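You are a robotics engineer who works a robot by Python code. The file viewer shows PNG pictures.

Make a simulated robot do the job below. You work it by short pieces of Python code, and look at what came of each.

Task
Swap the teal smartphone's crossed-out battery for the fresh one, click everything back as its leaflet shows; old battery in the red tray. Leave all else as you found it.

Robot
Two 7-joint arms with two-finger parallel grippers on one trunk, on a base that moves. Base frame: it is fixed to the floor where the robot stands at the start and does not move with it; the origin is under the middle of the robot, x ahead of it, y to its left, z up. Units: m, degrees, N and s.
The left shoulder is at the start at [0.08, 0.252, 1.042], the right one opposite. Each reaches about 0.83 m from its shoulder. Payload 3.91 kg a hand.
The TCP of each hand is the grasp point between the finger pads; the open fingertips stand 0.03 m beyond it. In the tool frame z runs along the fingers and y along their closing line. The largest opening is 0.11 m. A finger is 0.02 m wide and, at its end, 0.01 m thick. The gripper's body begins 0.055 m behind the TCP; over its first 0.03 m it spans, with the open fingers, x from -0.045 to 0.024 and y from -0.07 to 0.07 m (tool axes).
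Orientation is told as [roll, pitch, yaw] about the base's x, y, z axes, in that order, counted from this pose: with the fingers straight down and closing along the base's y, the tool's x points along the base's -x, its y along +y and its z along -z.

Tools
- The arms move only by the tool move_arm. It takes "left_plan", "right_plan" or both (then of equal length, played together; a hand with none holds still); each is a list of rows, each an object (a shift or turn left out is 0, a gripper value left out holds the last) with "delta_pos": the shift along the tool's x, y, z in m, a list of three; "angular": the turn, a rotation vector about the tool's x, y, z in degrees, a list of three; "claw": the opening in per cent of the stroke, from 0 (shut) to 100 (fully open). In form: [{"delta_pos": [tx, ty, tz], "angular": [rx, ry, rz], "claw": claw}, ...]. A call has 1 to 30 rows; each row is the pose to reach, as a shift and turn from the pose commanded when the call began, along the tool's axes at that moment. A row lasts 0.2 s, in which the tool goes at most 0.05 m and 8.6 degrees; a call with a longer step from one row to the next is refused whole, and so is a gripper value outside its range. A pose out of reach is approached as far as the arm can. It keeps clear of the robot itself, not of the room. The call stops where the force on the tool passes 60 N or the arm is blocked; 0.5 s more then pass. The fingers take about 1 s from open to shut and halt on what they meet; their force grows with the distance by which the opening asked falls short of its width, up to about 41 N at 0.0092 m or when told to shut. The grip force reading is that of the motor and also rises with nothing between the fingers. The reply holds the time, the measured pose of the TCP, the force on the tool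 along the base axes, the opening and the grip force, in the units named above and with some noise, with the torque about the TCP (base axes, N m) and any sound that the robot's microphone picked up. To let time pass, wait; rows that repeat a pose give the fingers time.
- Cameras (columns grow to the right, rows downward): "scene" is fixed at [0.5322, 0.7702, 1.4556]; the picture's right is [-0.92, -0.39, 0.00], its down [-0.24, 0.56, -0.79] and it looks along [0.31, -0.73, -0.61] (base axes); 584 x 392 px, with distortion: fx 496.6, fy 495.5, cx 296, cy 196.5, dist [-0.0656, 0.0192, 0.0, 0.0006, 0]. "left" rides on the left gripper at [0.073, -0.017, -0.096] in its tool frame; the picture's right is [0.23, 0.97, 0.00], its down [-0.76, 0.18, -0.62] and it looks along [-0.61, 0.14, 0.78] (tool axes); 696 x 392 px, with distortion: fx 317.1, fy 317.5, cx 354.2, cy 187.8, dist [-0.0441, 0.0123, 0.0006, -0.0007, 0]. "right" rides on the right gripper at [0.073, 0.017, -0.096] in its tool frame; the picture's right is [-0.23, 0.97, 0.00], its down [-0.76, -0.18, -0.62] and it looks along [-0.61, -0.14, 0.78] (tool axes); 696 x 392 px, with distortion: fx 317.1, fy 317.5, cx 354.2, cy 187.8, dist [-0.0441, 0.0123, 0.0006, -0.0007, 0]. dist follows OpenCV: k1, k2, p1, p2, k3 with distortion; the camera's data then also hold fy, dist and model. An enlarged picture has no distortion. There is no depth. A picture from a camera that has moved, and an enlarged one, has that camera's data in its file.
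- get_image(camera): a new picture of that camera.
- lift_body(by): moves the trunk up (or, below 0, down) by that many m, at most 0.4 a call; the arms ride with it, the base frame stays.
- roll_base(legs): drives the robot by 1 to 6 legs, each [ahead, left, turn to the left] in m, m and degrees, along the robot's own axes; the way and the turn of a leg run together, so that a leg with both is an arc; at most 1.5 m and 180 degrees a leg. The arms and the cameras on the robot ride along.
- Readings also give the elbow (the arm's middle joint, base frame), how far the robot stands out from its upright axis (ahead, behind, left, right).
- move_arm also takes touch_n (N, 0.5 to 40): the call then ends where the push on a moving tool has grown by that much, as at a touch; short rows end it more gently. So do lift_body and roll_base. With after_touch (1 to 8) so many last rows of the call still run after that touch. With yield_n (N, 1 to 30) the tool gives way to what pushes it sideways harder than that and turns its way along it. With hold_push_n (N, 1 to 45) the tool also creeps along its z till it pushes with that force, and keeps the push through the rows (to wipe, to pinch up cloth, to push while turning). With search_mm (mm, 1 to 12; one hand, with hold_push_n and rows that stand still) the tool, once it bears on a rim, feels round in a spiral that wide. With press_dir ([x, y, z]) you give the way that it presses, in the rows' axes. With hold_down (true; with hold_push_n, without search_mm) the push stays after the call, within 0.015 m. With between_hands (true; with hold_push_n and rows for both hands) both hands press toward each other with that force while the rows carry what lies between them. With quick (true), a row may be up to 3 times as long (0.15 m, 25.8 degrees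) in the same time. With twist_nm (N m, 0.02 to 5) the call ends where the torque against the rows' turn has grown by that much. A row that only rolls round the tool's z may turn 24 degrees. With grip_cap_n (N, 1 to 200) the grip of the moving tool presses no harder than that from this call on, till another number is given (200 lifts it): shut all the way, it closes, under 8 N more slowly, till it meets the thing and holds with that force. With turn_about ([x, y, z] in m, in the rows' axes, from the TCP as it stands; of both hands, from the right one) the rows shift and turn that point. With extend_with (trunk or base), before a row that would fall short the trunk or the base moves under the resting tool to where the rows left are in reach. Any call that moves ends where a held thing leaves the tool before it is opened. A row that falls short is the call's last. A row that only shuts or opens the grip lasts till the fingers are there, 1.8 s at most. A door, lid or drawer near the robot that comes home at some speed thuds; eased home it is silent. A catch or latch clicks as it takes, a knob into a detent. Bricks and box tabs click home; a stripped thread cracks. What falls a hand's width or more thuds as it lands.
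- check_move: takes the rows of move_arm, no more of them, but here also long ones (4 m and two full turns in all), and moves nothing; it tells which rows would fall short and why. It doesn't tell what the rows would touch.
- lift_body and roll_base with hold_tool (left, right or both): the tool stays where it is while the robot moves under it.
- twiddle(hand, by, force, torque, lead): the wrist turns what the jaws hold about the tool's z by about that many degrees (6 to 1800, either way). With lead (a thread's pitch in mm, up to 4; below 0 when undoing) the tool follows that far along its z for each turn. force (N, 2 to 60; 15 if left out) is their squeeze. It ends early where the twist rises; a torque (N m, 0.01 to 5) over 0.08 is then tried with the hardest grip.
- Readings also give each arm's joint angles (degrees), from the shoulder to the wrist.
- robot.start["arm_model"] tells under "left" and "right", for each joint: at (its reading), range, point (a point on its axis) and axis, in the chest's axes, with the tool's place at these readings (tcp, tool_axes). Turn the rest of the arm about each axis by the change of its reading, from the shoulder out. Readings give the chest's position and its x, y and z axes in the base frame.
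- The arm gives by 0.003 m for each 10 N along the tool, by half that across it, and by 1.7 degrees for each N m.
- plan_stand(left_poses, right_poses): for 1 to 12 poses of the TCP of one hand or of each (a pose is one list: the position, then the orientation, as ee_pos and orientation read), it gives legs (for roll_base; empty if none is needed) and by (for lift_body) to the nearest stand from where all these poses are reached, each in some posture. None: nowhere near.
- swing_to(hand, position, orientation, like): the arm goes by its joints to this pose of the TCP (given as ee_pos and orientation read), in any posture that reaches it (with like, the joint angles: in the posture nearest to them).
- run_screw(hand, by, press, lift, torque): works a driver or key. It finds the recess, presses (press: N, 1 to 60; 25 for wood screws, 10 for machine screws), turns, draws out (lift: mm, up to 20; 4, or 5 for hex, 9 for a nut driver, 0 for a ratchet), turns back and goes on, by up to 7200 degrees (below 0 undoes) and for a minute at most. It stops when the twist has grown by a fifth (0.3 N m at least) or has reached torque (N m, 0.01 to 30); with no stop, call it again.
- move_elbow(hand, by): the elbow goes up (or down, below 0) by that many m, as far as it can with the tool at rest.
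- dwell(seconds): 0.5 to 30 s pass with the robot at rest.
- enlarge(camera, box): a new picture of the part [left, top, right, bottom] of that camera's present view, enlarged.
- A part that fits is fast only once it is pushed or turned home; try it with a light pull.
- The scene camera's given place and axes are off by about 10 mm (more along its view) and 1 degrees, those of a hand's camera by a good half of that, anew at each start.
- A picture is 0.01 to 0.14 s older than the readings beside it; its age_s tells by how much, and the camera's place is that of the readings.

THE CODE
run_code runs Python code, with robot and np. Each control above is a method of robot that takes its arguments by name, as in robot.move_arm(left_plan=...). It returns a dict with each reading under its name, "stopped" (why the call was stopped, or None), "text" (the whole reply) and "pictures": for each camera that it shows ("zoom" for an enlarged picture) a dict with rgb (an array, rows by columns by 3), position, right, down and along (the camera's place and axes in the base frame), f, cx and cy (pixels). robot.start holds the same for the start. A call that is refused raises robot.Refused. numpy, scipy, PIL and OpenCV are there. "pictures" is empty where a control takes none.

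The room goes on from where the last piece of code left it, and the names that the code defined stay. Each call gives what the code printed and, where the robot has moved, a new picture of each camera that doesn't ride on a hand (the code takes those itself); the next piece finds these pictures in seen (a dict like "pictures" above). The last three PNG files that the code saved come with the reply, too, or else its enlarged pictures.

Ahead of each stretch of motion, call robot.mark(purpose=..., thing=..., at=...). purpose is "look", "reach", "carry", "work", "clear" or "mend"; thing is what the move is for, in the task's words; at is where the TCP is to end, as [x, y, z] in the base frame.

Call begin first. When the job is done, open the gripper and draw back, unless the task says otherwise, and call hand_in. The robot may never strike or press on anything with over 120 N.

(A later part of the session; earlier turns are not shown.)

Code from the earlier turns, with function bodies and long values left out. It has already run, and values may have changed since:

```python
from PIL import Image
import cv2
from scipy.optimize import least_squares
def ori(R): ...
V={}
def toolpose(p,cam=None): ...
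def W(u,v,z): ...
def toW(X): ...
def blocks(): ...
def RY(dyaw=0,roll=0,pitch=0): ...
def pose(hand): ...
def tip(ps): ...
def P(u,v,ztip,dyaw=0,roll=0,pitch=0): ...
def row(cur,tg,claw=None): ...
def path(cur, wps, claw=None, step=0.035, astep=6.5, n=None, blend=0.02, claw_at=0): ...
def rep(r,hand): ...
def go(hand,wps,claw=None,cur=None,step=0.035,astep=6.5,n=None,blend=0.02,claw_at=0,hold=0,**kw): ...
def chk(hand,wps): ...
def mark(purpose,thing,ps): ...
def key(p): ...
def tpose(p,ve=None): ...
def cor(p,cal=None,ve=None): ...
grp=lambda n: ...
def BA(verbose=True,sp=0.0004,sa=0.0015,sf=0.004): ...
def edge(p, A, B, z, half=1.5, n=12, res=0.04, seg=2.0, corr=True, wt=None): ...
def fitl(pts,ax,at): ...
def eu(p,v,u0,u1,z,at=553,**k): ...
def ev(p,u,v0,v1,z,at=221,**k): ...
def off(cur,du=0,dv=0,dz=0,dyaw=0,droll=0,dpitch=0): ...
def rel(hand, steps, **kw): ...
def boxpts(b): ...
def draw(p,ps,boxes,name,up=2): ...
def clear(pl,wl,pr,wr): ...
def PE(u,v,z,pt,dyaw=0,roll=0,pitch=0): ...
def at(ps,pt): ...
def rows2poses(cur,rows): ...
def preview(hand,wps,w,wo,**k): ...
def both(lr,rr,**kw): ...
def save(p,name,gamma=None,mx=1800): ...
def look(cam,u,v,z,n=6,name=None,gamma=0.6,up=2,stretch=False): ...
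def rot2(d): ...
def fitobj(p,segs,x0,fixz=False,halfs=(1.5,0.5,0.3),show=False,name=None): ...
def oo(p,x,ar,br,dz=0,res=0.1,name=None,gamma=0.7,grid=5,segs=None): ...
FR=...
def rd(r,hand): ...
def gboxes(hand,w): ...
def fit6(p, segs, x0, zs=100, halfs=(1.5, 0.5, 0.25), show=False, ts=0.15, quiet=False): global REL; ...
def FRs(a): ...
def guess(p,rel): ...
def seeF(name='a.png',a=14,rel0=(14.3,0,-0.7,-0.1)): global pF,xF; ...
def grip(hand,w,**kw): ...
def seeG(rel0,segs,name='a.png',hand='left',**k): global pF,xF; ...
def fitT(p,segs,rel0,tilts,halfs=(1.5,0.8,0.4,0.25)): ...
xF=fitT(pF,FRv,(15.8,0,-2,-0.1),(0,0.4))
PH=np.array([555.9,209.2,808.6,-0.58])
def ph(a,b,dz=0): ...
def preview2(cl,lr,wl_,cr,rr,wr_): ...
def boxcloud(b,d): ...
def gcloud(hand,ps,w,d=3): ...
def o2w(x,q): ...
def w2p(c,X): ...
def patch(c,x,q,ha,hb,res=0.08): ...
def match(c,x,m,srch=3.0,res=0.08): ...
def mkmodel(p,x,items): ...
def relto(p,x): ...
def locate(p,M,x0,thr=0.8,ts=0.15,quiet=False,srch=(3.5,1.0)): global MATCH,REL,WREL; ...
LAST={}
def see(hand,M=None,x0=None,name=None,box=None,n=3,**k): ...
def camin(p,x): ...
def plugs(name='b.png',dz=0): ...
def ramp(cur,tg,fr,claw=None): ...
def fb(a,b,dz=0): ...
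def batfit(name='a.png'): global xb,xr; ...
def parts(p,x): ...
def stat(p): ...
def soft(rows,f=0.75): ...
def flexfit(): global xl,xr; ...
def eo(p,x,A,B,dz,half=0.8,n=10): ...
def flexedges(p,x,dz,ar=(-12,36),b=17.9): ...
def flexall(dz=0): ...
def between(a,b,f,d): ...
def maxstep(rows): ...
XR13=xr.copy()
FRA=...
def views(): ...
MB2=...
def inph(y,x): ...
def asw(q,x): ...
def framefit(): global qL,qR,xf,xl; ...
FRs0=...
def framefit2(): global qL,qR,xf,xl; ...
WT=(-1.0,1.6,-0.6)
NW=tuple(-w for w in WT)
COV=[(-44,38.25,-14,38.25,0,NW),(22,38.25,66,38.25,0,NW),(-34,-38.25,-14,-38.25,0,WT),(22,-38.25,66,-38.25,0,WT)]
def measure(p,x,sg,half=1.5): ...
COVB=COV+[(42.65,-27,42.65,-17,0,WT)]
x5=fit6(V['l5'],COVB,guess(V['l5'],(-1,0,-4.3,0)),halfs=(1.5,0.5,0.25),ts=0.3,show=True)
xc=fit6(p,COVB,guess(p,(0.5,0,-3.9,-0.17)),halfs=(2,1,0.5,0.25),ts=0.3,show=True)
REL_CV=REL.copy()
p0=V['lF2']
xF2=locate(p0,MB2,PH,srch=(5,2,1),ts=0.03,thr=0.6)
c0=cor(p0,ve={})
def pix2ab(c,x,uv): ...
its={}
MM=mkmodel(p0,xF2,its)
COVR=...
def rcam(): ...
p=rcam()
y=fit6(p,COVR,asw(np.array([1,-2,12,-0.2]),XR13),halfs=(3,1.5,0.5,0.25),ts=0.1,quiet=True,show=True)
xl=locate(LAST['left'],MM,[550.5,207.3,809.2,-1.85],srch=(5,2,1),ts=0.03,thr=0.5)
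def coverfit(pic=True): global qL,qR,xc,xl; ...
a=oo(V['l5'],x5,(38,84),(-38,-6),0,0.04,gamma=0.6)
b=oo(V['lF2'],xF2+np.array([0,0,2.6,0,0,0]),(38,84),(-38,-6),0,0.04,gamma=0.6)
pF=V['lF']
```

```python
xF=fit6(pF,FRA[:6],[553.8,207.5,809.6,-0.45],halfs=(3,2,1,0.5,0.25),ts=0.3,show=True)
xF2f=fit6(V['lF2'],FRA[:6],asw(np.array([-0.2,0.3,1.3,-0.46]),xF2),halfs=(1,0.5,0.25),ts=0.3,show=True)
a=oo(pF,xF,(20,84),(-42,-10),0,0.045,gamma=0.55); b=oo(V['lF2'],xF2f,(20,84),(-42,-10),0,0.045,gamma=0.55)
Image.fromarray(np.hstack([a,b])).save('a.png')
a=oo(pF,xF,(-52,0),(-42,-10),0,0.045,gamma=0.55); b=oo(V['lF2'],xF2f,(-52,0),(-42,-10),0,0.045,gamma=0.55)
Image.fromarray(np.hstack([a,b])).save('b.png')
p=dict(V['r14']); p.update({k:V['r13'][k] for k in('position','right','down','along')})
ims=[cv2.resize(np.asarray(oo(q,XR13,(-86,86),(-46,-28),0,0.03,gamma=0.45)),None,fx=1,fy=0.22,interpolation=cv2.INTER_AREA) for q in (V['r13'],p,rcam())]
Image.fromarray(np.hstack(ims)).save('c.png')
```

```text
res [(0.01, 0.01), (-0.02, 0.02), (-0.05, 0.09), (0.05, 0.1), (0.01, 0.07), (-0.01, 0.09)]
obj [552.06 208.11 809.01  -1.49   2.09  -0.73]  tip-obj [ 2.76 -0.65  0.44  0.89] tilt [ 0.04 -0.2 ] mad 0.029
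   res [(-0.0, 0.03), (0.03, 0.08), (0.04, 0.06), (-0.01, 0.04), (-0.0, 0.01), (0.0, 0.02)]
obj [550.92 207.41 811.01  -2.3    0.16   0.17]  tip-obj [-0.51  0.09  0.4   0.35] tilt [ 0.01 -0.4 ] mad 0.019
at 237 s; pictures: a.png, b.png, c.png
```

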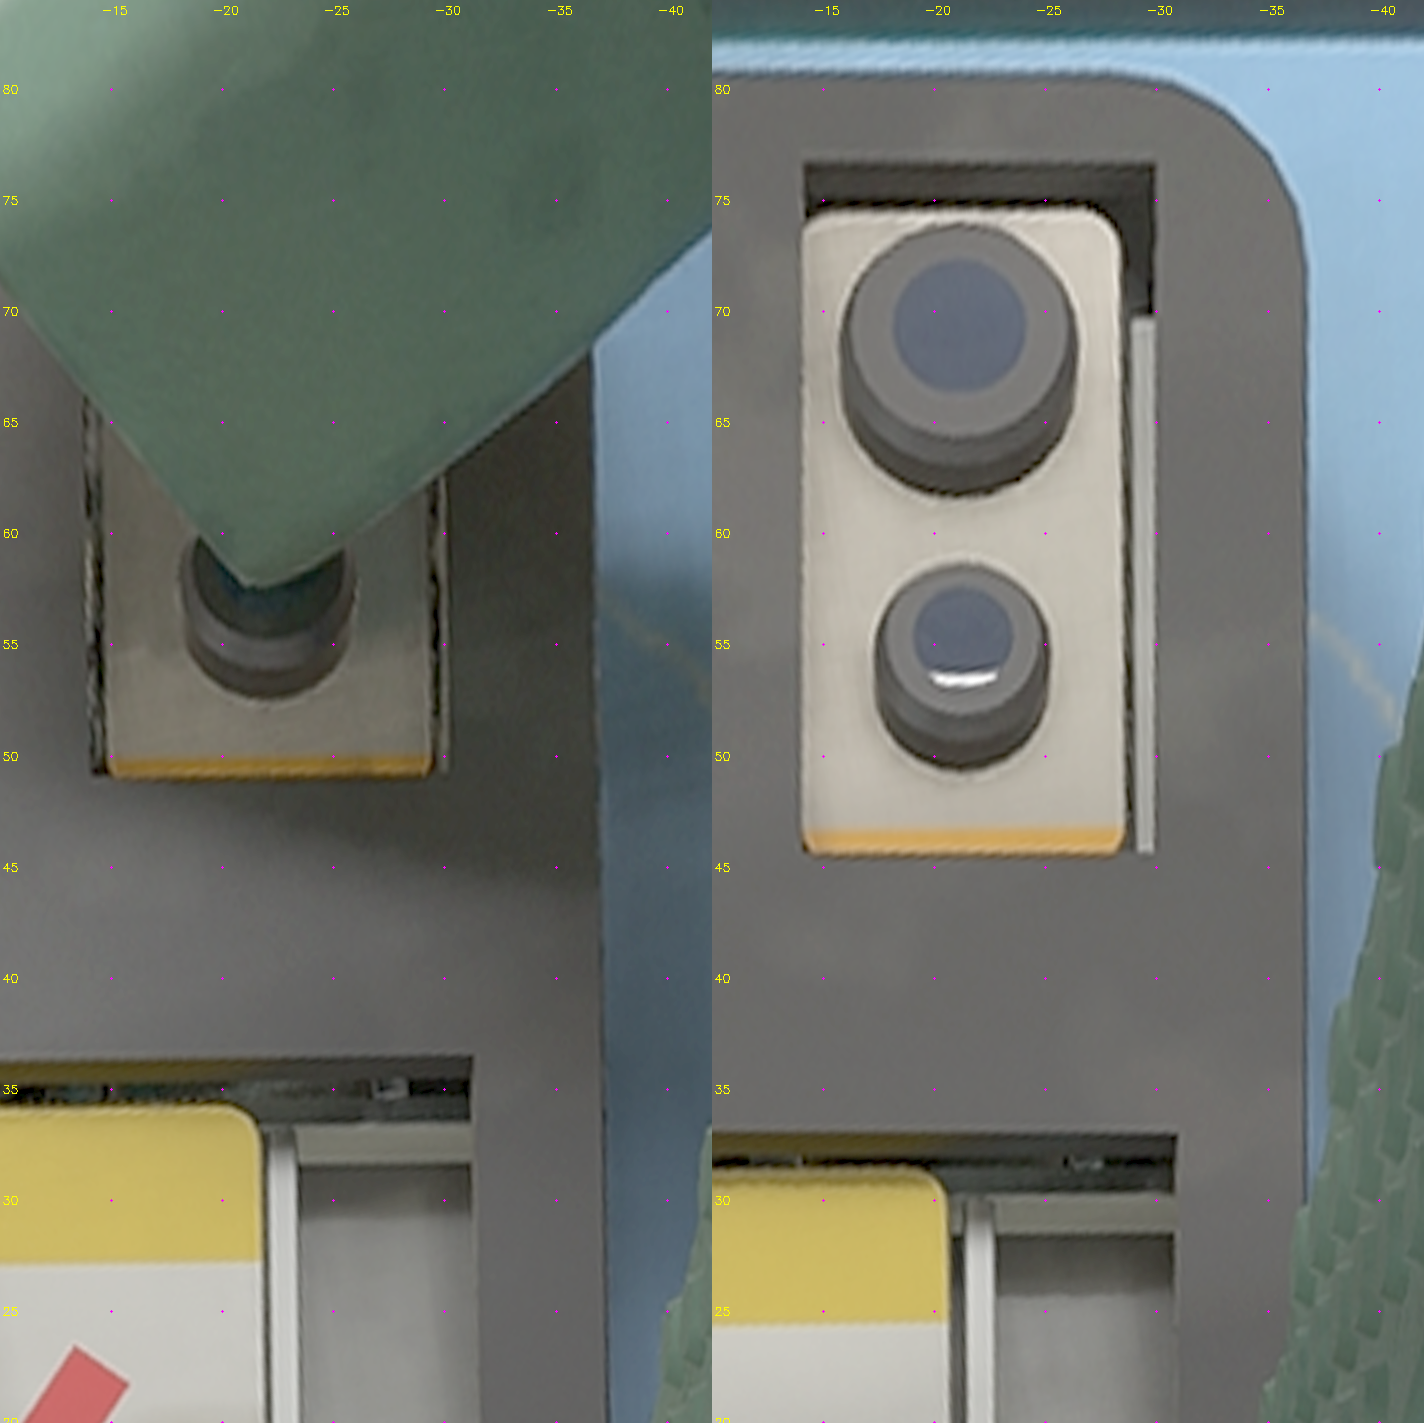

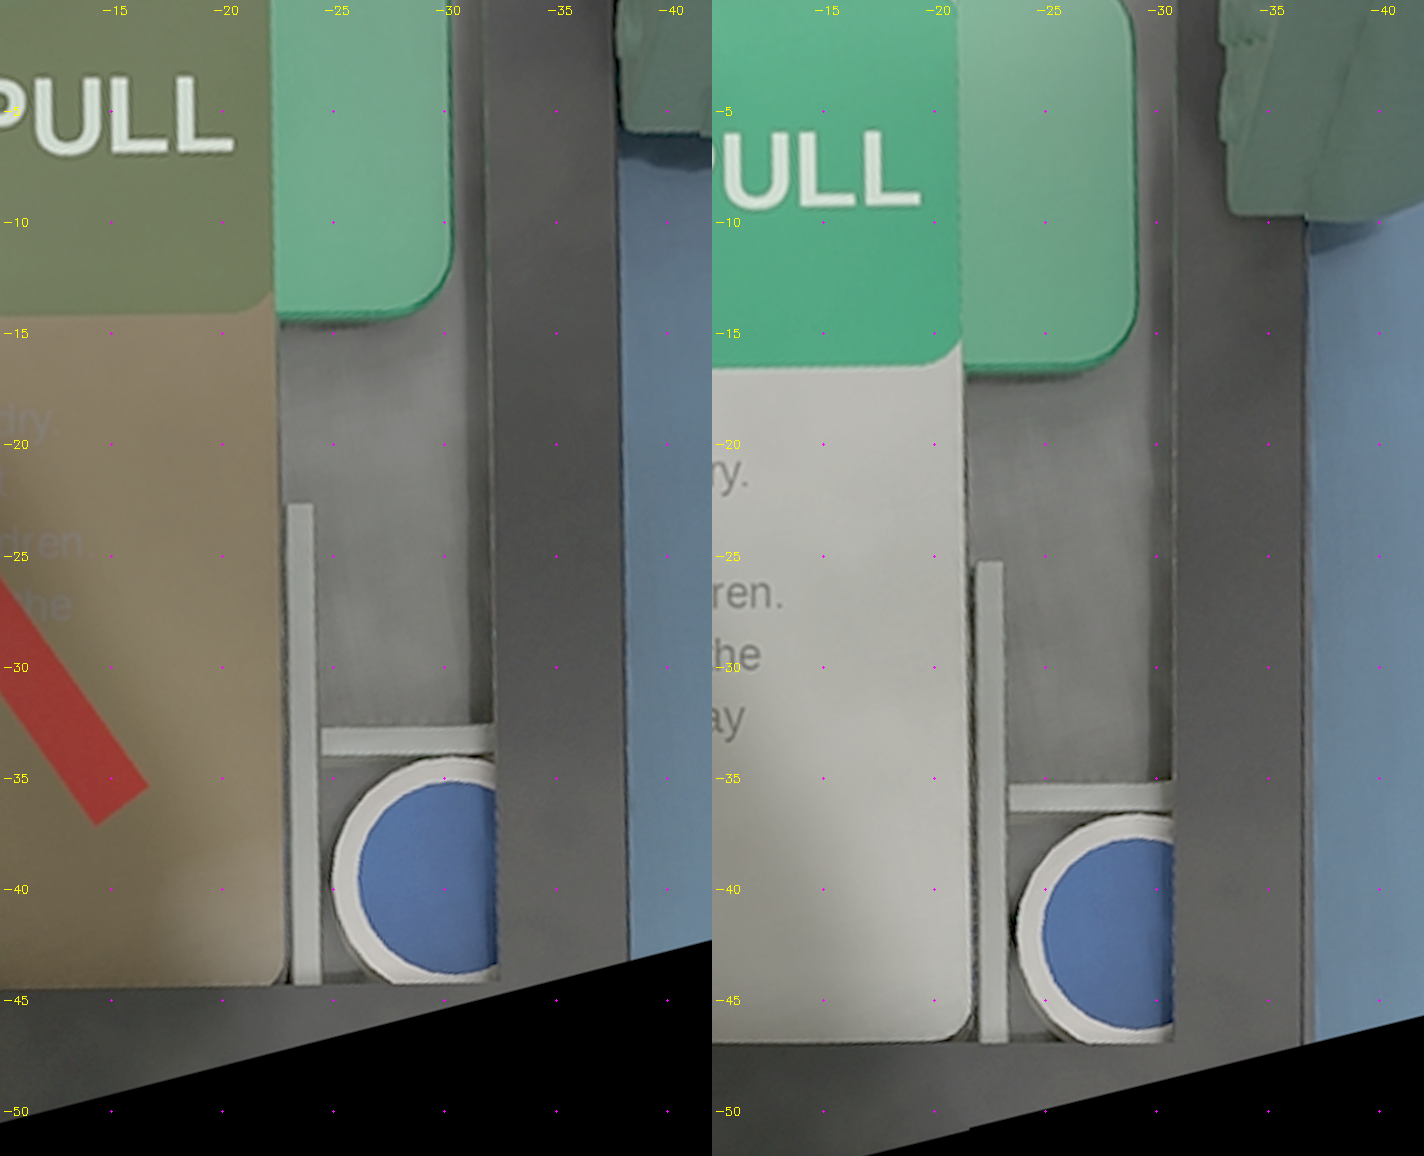

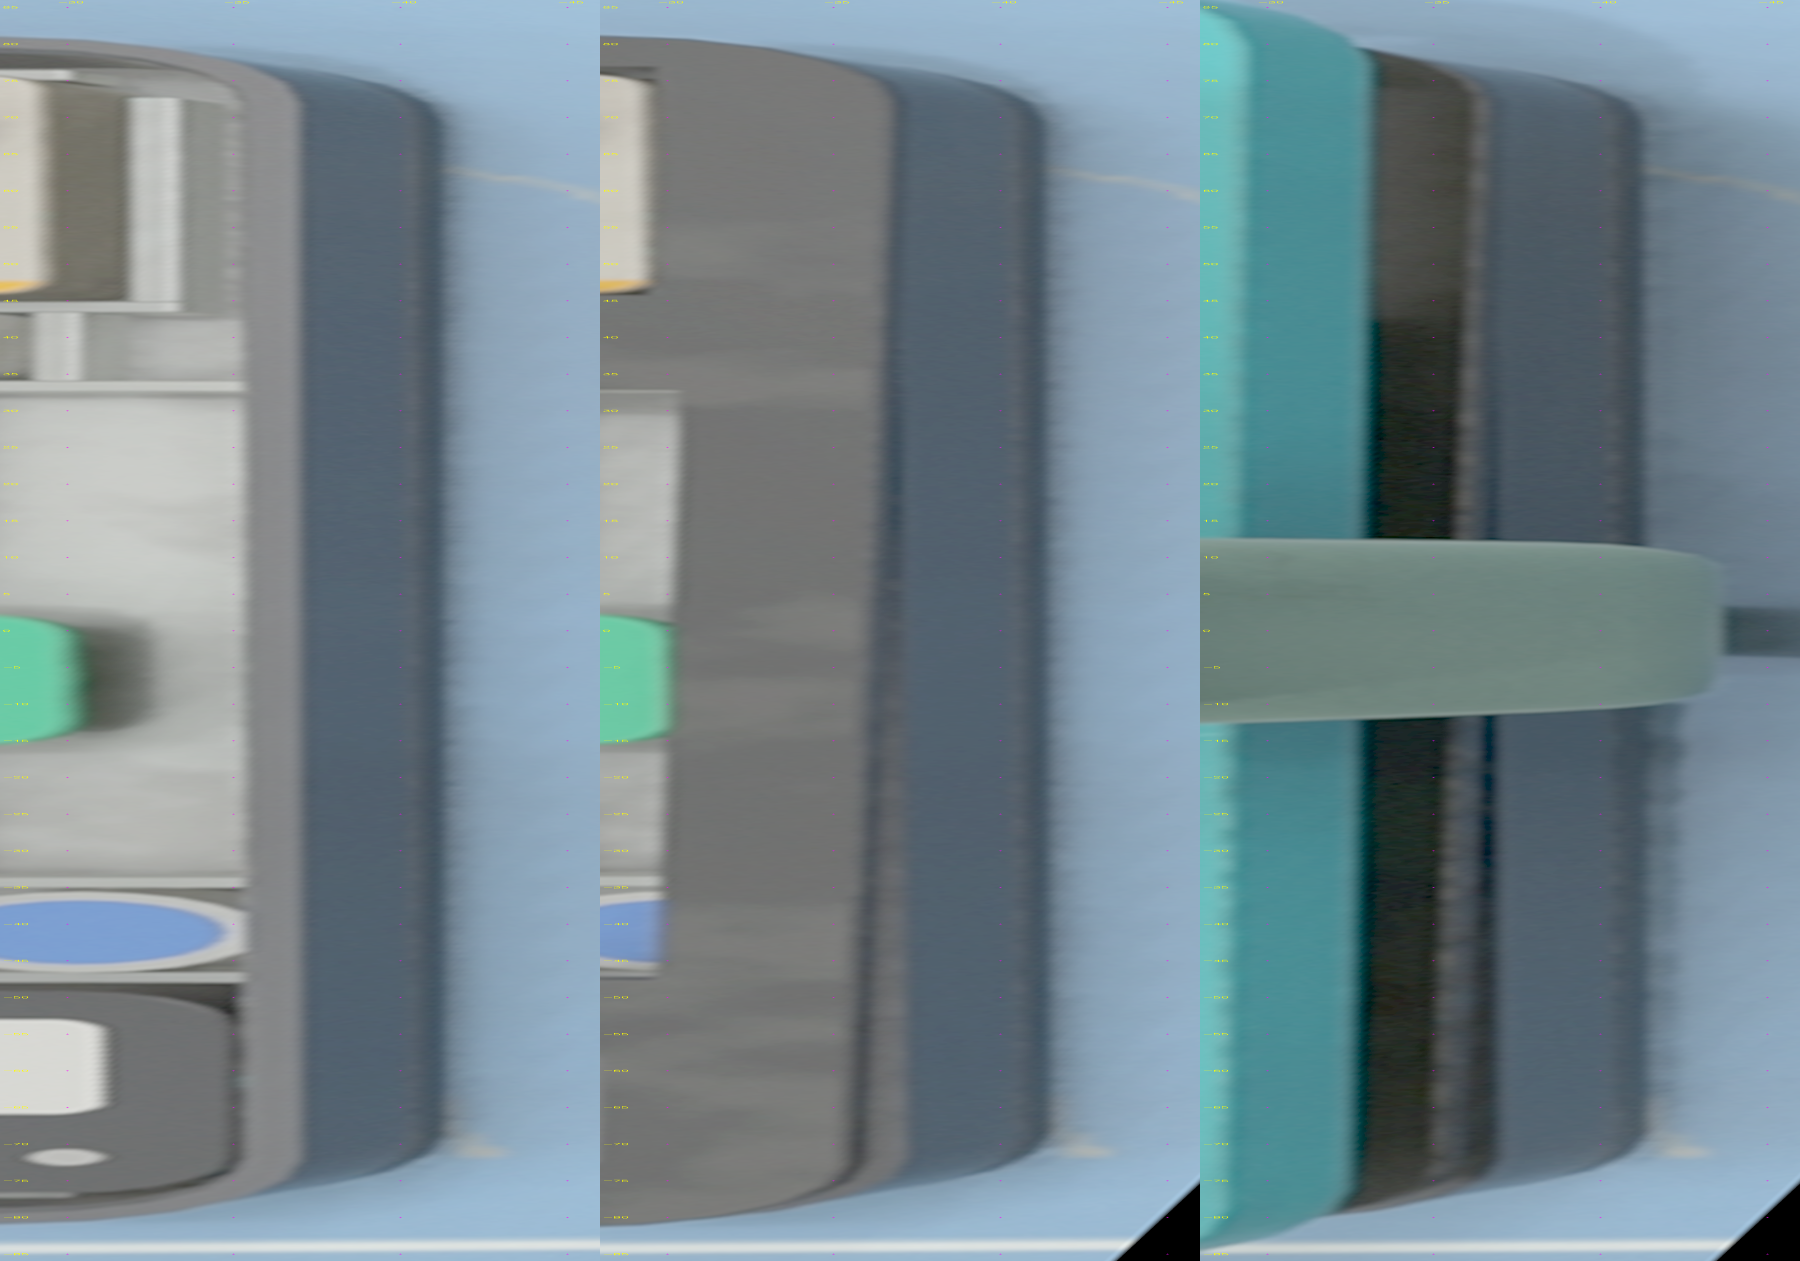

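```python
def mkcov(h):
    s=82.8-h
    B=COV+[(42.65-s,-27,42.65-s,-17,0,WT)]
    R=[(-h,-27,-h,22,0,NW),(h,-27,h,-8,0,WT),(-70,38.25,-45,38.25,0,NW),(-70,-38.25,-16,-38.25,0,(1,1,1)),(18,-38.25,70,-38.25,0,(1,1,1)),(42.65-s,-27,42.65-s,-17,0,WT),(50,-10.73,74,-10.73,0,WT),(50,-33.38,74,-33.38,0,NW)]
    return B,R
for h in (82.8,82.5,82.2,81.9):
    COVB,COVR=mkcov(h); REL_CV=np.array([-0.58-(82.8-h),0.24,-3.79,-0.02]); print(h); coverfit(False)
h=82.2; COVB,COVR=mkcov(h); REL_CV=np.array([-0.58-(82.8-h),0.24,-3.79,-0.02]); coverfit()
y=np.r_[asw(qL,XR13),XR13[4:]+qL[4:]]
for sg in COVR: print(sg[:4],measure(rcam(),y,sg,2))
```

```text
82.8
grip [-0.59  0.24 -3.79 -0.03] tilt [ 0.15 -0.09]
cover in phone (left) [ 1.33 -1.05 12.52 -0.3   0.15 -0.09] ['scr', 'spot2', 'restA']
   res [(-0.0, 0.02), (0.03, 0.04), (0.01, 0.01), (0.01, 0.02), (-0.04, 0.01), (-0.01, 0.02), (0.01, 0.01), (0.08, 0.0)]
cover in phone (right) [ 0.81 -0.27 12.11 -0.72  0.63 -1.04]
mat (-0.25, -0.5) 0.89; corner (0.75, -0.5) 0.99; corner2 (-1.25, 0.5) 0.97; 
82.5
grip [-0.88  0.24 -3.79 -0.03] tilt [ 0.15 -0.09]
cover in phone (left) [ 1.63 -1.05 12.52 -0.3   0.15 -0.09] ['scr', 'spot2', 'restA']
   res [(-0.0, 0.01), (0.02, 0.02), (0.01, 0.01), (0.01, 0.02), (-0.04, 0.01), (-0.01, 0.01), (0.01, 0.01), (0.09, 0.01)]
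cover in phone (right) [ 0.94 -0.69 12.53 -0.58  0.45 -1.28]
mat (-0.25, -0.5) 0.89; corner (0.75, -0.5) 0.99; corner2 (-1.25, 0.5) 0.97; 
82.2
grip [-1.19  0.24 -3.79 -0.03] tilt [ 0.15 -0.09]
cover in phone (left) [ 1.93 -1.05 12.52 -0.3   0.15 -0.09] ['scr', 'spot2', 'restA']
   res [(-0.0, 0.01), (0.02, 0.01), (0.01, 0.01), (0.01, 0.02), (-0.04, 0.01), (-0.03, 0.0), (0.01, 0.01), (0.06, 0.01)]
cover in phone (right) [ 1.06 -1.11 12.94 -0.44  0.27 -1.53]
mat (-0.25, -0.5) 0.89; corner (0.75, -0.5) 0.99; corner2 (-1.25, 0.5) 0.97; 
81.9
grip [-1.49  0.24 -3.79 -0.03] tilt [ 0.15 -0.09]
cover in phone (left) [ 2.24 -1.06 12.52 -0.3   0.15 -0.09] ['scr', 'spot2', 'restA']
   res [(-0.01, 0.01), (0.02, 0.01), (-0.01, 0.01), (0.01, 0.02), (-0.05, 0.02), (-0.04, 0.0), (0.01, 0.01), (0.07, 0.01)]
cover in phone (right) [ 1.21 -1.52 13.35 -0.28  0.07 -1.77]
mat (-0.25, -0.5) 0.89; corner (0.75, -0.5) 0.99; corner2 (-1.25, 0.5) 0.97; 
grip [-1.19  0.24 -3.79 -0.03] tilt [ 0.15 -0.09]
cover in phone (left) [ 1.93 -1.05 12.52 -0.3   0.15 -0.09] ['scr', 'spot2', 'restA']
   res [(-0.0, 0.01), (0.02, 0.01), (0.01, 0.01), (0.01, 0.02), (-0.04, 0.01), (-0.03, 0.0), (0.01, 0.01), (0.06, 0.01)]
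cover in phone (right) [ 1.06 -1.11 12.94 -0.44  0.27 -1.53]
mat (-0.25, -0.5) 0.89; corner (0.75, -0.5) 0.99; corner2 (-1.25, 0.5) 0.97; 
(-82.2, -27, -82.2, 22) [-83.3  -2.5]
(82.2, -27, 82.2, -8) [ 81.83 -17.5 ]
(-70, 38.25, -45, 38.25) [-57.5   37.58]
(-70, -38.25, -16, -38.25) [-43.   -37.27]
(18, -38.25, 70, -38.25) [ 44.  -37.4]
(42.050000000000004, -27, 42.050000000000004, -17) [ 41.45 -22.  ]
(50, -10.73, 74, -10.73) [ 62.   -10.16]
(50, -33.38, 74, -33.38) [ 62.   -32.36]
at 237 s; pictures: a.png
```

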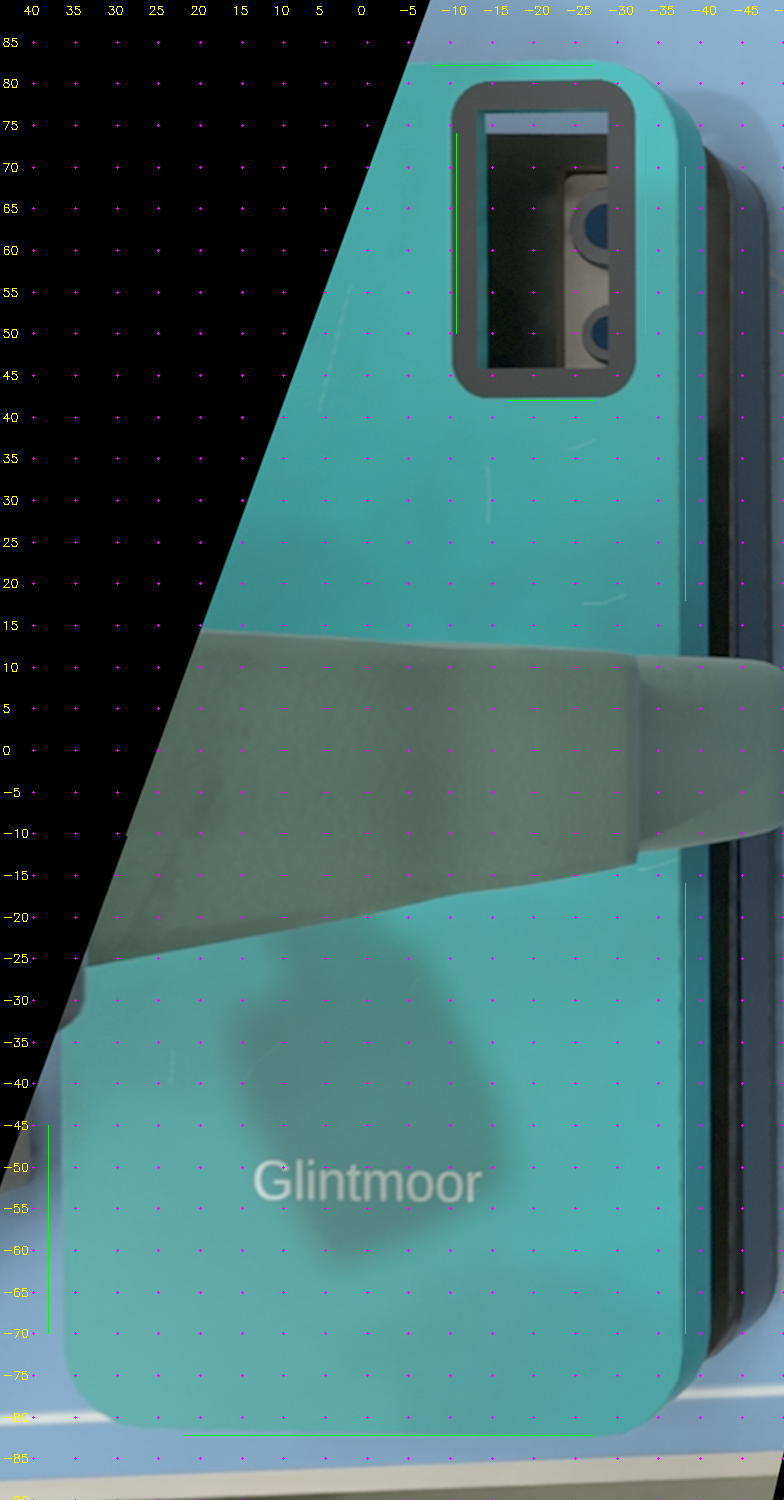

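```python
def rays(p,x,segs,half=0.5):
    c=cor(p,ve={}); C=toW(c['position']); out=[]; x=np.r_[x,0,0][:6]
    for sg in segs:
        A=np.array(sg[0:2],float);B=np.array(sg[2:4],float); Rr=rot2(x[3]); z=x[2]+sg[4]
        def pj(Pp):
            zz=z+np.radians(x[4:6])@Pp; return C[:2]+(x[:2]+Rr@Pp-C[:2])*(C[2]-z)/(C[2]-zz)
        pts=edge(c,pj(A),pj(B),z,half=half,n=max(4,int(np.linalg.norm(B-A)/3.0)),corr=False,res=0.025,seg=2,wt=sg[5] if len(sg)>5 else None)
        out.append((C,(pts-C[:2])/(C[2]-z)))
    return out
def onobj(C,sl,y,dz=0):
    q=(C[:2]+sl*(C[2]-y[2]-dz)-y[:2])@rot2(y[3]); return q-(sl@rot2(y[3]))*(q@np.radians(y[4:6]))[:,None]
SL=COVB+[(50,-10.73,72,-10.73,0,WT),(50,-33.38,72,-33.38,0,NW)]
yR=np.r_[asw(qR,XR13),XR13[4:]+qR[4:]]
dl=rays(LAST['left'],xc,SL); dr=rays(rcam(),yR,COVR)
print('cam L',(dl[0][0]-xl[:3]).round(1),'cam R',(dr[0][0]-XR13[:3]).round(1))
def jres(z,sep=False):
    q=z[:6]; hw,h,bn,bl,br=z[6:]
    yl=np.r_[asw(q-np.array([0.2,-0.24,0.07,-0.05,0,0]),xl),xl[4:]+q[4:]+[0.05,0.2]]; yr=np.r_[asw(q,XR13),XR13[4:]+q[4:]]
    o=[onobj(*d,yl)[:,k]-v for d,(k,v) in zip(dl,[(1,hw),(1,hw),(1,-hw),(1,-hw),(0,bn),(1,bl),(1,br)])]
    o+=[onobj(*d,yr)[:,k]-v for d,(k,v) in zip(dr,[(0,-h),(0,h),(1,hw),(1,-hw),(1,-hw),(0,bn),(1,bl),(1,br)])]
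    return o if sep else np.concatenate(o)
z=least_squares(jres,np.r_[qL,38.25,82.2,42.05,-10.7,-33.4],loss='soft_l1',f_scale=0.1).x
print(z.round(2)); print([round(float(np.median(a)),2) for a in jres(z,True)])
yr=np.r_[asw(z[:6],XR13),XR13[4:]+z[4:6]]
a=oo(rcam(),yr,(35,88),(-50,-5),0,0.05,gamma=0.7); b=oo(rcam(),yr,(-88,-35),(-50,-5),0,0.05,gamma=0.7); Image.fromarray(np.hstack([a,b])).save('a.png')
```

```text
cam L [-65.5 -15.4 129.5] cam R [   2.4 -141.2  151.3]
[  1.1   -1.06  12.88  -0.41   0.2   -1.54  38.27  82.22  42.19 -10.66 -33.25]
[-0.01, 0.01, -0.01, 0.06, 0.1, 0.01, -0.08, 0.0, -0.0, -0.0, 0.0, -0.05, -0.11, -0.01, 0.06]
at 237 s; pictures: a.png
```

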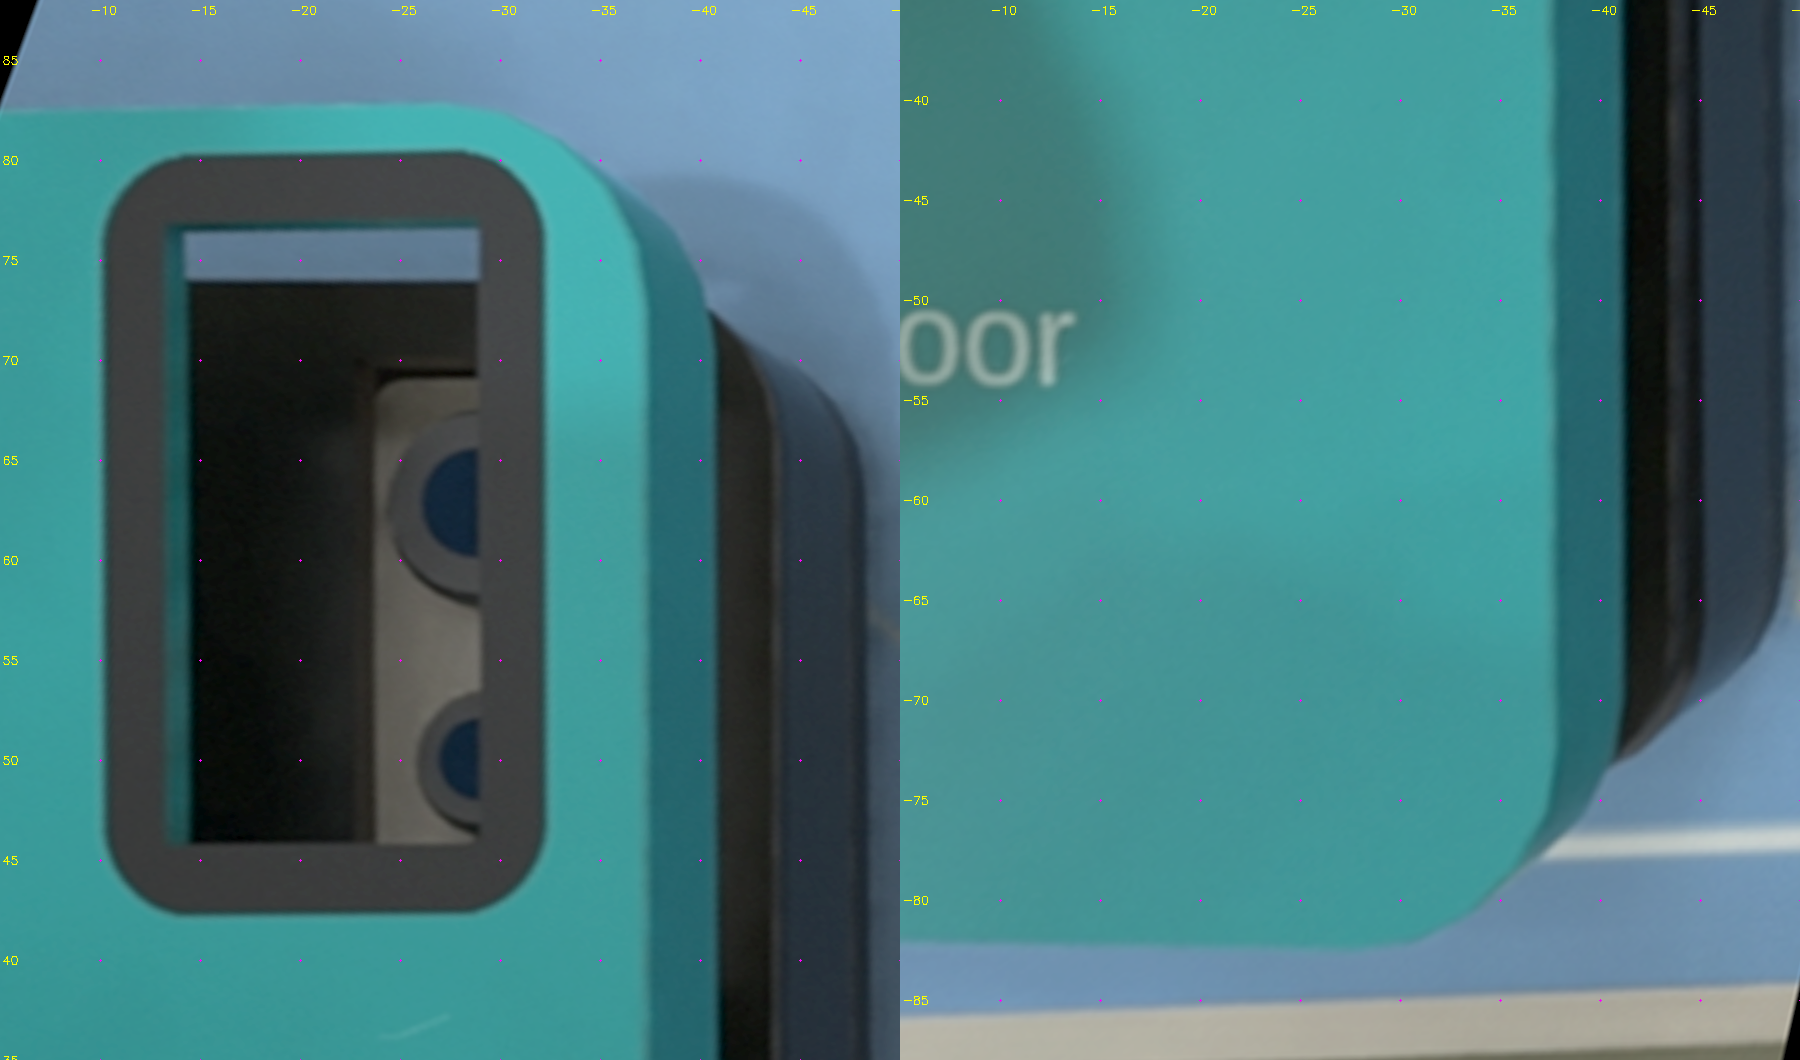

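```python
CD=(38.27,82.22,42.19,-10.66,-33.25)
SL=[(-44,CD[0],-14,CD[0],0,NW),(22,CD[0],66,CD[0],0,NW),(-34,-CD[0],-14,-CD[0],0,WT),(22,-CD[0],66,-CD[0],0,WT),(CD[2],-27,CD[2],-17,0,WT),(50,CD[3],72,CD[3],0,WT),(50,CD[4],72,CD[4],0,NW)]
def coverfit2():
    global xc,xl,qJ,dl,dr,yr
    p=LAST['left']
    xc=fit6(p,COVB,guess(p,REL_CV),halfs=(1.5,0.6,0.25),ts=0.3,quiet=True); print('grip',REL.round(2),'tilt',xc[4:].round(2))
    xl=locate(p,MM,[550.5,207.0,809.0,-1.85],srch=(5,2,1),ts=0.03,thr=0.5,quiet=True); q=inph(xc,xl); print('left alone',q.round(2),list(MATCH))
    dl=rays(p,xc,SL); q=q+[-0.8,0,0.35,-0.1,0,0]; q[5]=ori(toolpose(p)[1])[0]-1.1
    for half in (1.3,0.5):
        yr=np.r_[asw(q,XR13),XR13[4:]+q[4:]]; dr=rays(rcam(),yr,COVR,half)
        q=least_squares(lambda q:jres(np.r_[q,CD]),q,loss='soft_l1',f_scale=0.1).x
    qJ=q; print('joint',q.round(2),[round(float(np.median(a)),2) for a in jres(np.r_[q,CD],True)])
    q2=least_squares(lambda q:np.concatenate(jres(np.r_[q,CD],True)[7:]),q,loss='soft_l1',f_scale=0.1).x; print('right alone',q2.round(2))
    g=lambda im:cv2.cvtColor(np.asarray(im),cv2.COLOR_RGB2GRAY).astype(np.float32); p=rcam()
    for nm,sl in(('mat',np.s_[350:420,1010:1110]),('corner',np.s_[452:480,385:440]),('corner2',np.s_[280:305,1150:1200])):
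        T=g(V['r14']['rgb'])[sl]; I=g(p['rgb'])[sl[0].start-8:sl[0].stop+8,sl[1].start-8:sl[1].stop+8]
        S=cv2.matchTemplate(cv2.resize(I,None,fx=4,fy=4),cv2.resize(T,None,fx=4,fy=4),cv2.TM_CCOEFF_NORMED); i,j=np.unravel_index(S.argmax(),S.shape); print(nm,(float(j/4-8),float(i/4-8)),round(float(S.max()),2),end='; ')
    print()
def rel6(hand,d,fr,**kw):
    cur=pose(hand); r=robot.move_arm(**{hand+'_plan':[row(cur,off(cur,*(np.array(d)*np.array(f)))) for f in fr]},**kw); rep(r,hand); return r
mark('carry','teal cover',P(549.8,207.3,807.3,-1.9))
r=rel6('left',(-1.05,0.9,-6.0,0.25,1.25,0.0),[(0.45,0.45,0.3,0.45,0.45,0),(0.85,0.85,0.7,0.85,0.85,0),(1,1,0.92,1,1,0),1.0])
views(); coverfit2()
```

```text
left t 237.5 tip [550.98 207.37 812.89] ori [ 1.08 -0.04 -1.79] | read [547.  208.1 811.9] F [-0.7 -0.4 -0.3] M [ 0.02 -0.02 -0.01] w 0.0759 g 23.8 stop None
    {"left joints allow a turn about the tool's z of": [30.0, -320.0]}
grip [-0.25  0.11 -4.24 -0.01] tilt [ 0.36 -0.  ]
left alone [-1.28  1.02  7.5   0.04  0.36 -0.  ] ['scr', 'spot2', 'restA']
joint [-1.18  0.67  7.65  0.04  0.24  0.03] [-0.02, -0.02, 0.15, 0.07, -0.01, 0.01, -0.1, -0.05, 0.18, -0.0, -0.02, -0.05, 0.01, 0.01, 0.07]
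right alone [-1.18  0.48  7.86 -0.04  0.35  0.01]
mat (0.0, -0.25) 0.9; corner (0.25, -0.5) 1.0; corner2 (-0.25, -0.5) 1.0;
at 238 s; pictures: scene, l.png, r.png
```

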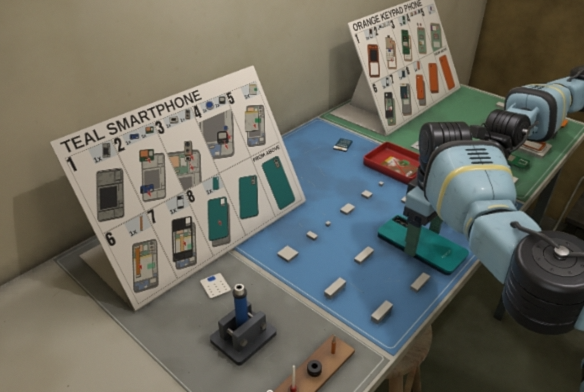

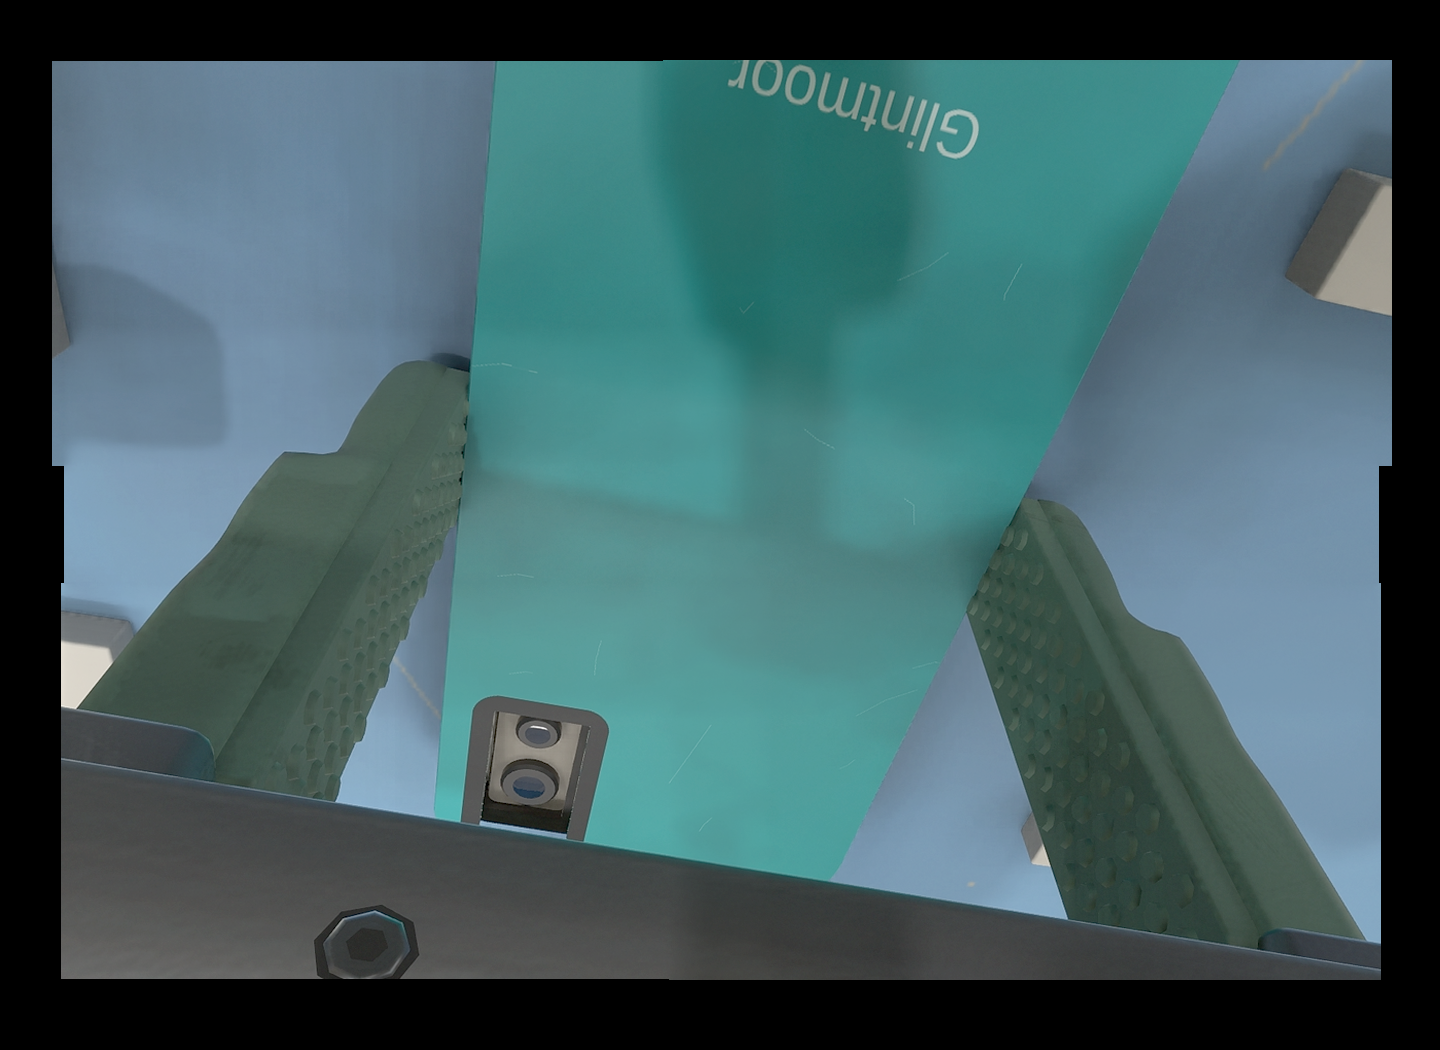

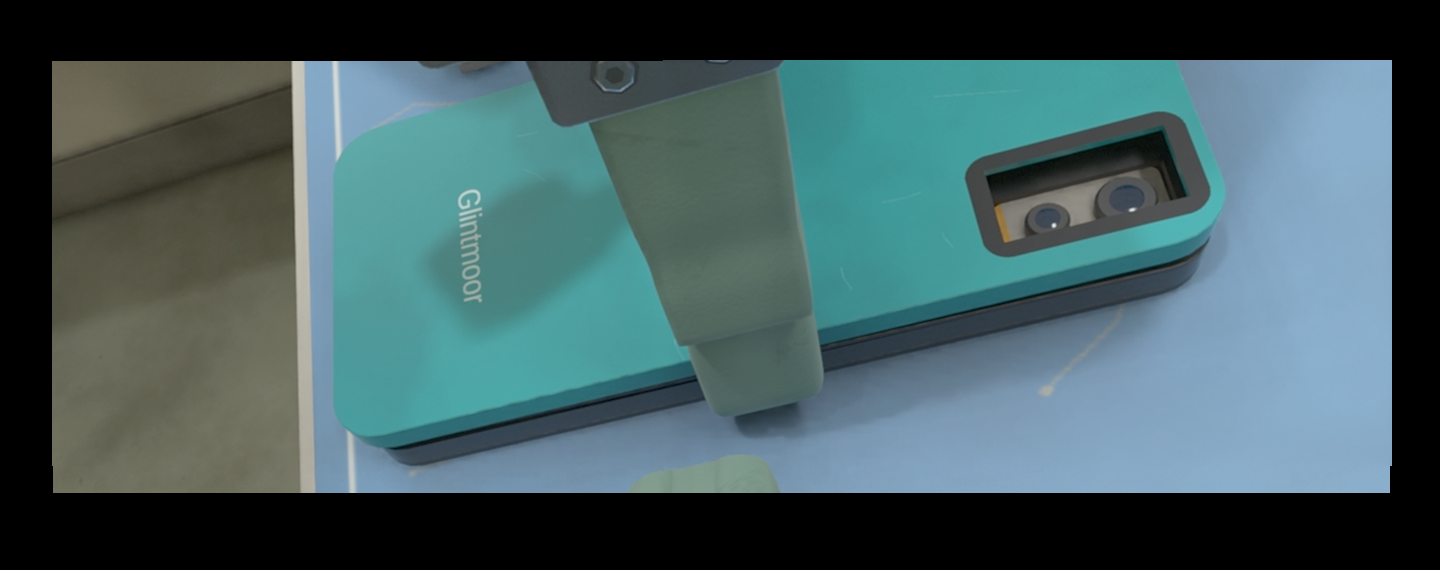

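```python
REL_CV=np.array([-0.25,0.11,-4.24,-0.01])
r=rel6('left',(0.85,-0.5,-1.5,-0.08,0,0.0),[(0.6,0.6,0.45,0.6,0,0),1.0])
views(); coverfit2()
```

```text
left t 238.2 tip [552.45 206.86 810.96] ori [ 1.06  0.14 -1.82] | read [549.2 208.7 810.6] F [-0.1 -0.3  1.2] M [0.02 0.08 0.02] w 0.0759 g 23.0 stop None
    {"left joints allow a turn about the tool's z of": [30.0, -320.0]}
grip [-0.27  0.11 -4.24 -0.01] tilt [ 0.19 -0.  ]
left alone [ 1.26  0.75  6.03  0.12  0.19 -0.  ] ['scr', 'spot2', 'restA']
joint [ 1.28  0.48  5.97  0.03  0.22 -0.02] [0.0, 0.01, -0.01, 0.06, 0.17, 0.02, -0.09, 0.0, -0.01, -0.02, 0.02, -0.05, -0.13, -0.02, 0.05]
right alone [ 1.22  0.49  5.96 -0.02  0.29 -0.  ]
mat (0.0, 0.0) 0.89; corner (0.75, -0.25) 0.99; corner2 (1.0, -0.5) 0.99;
at 238 s; pictures: scene, l.png, r.png
```

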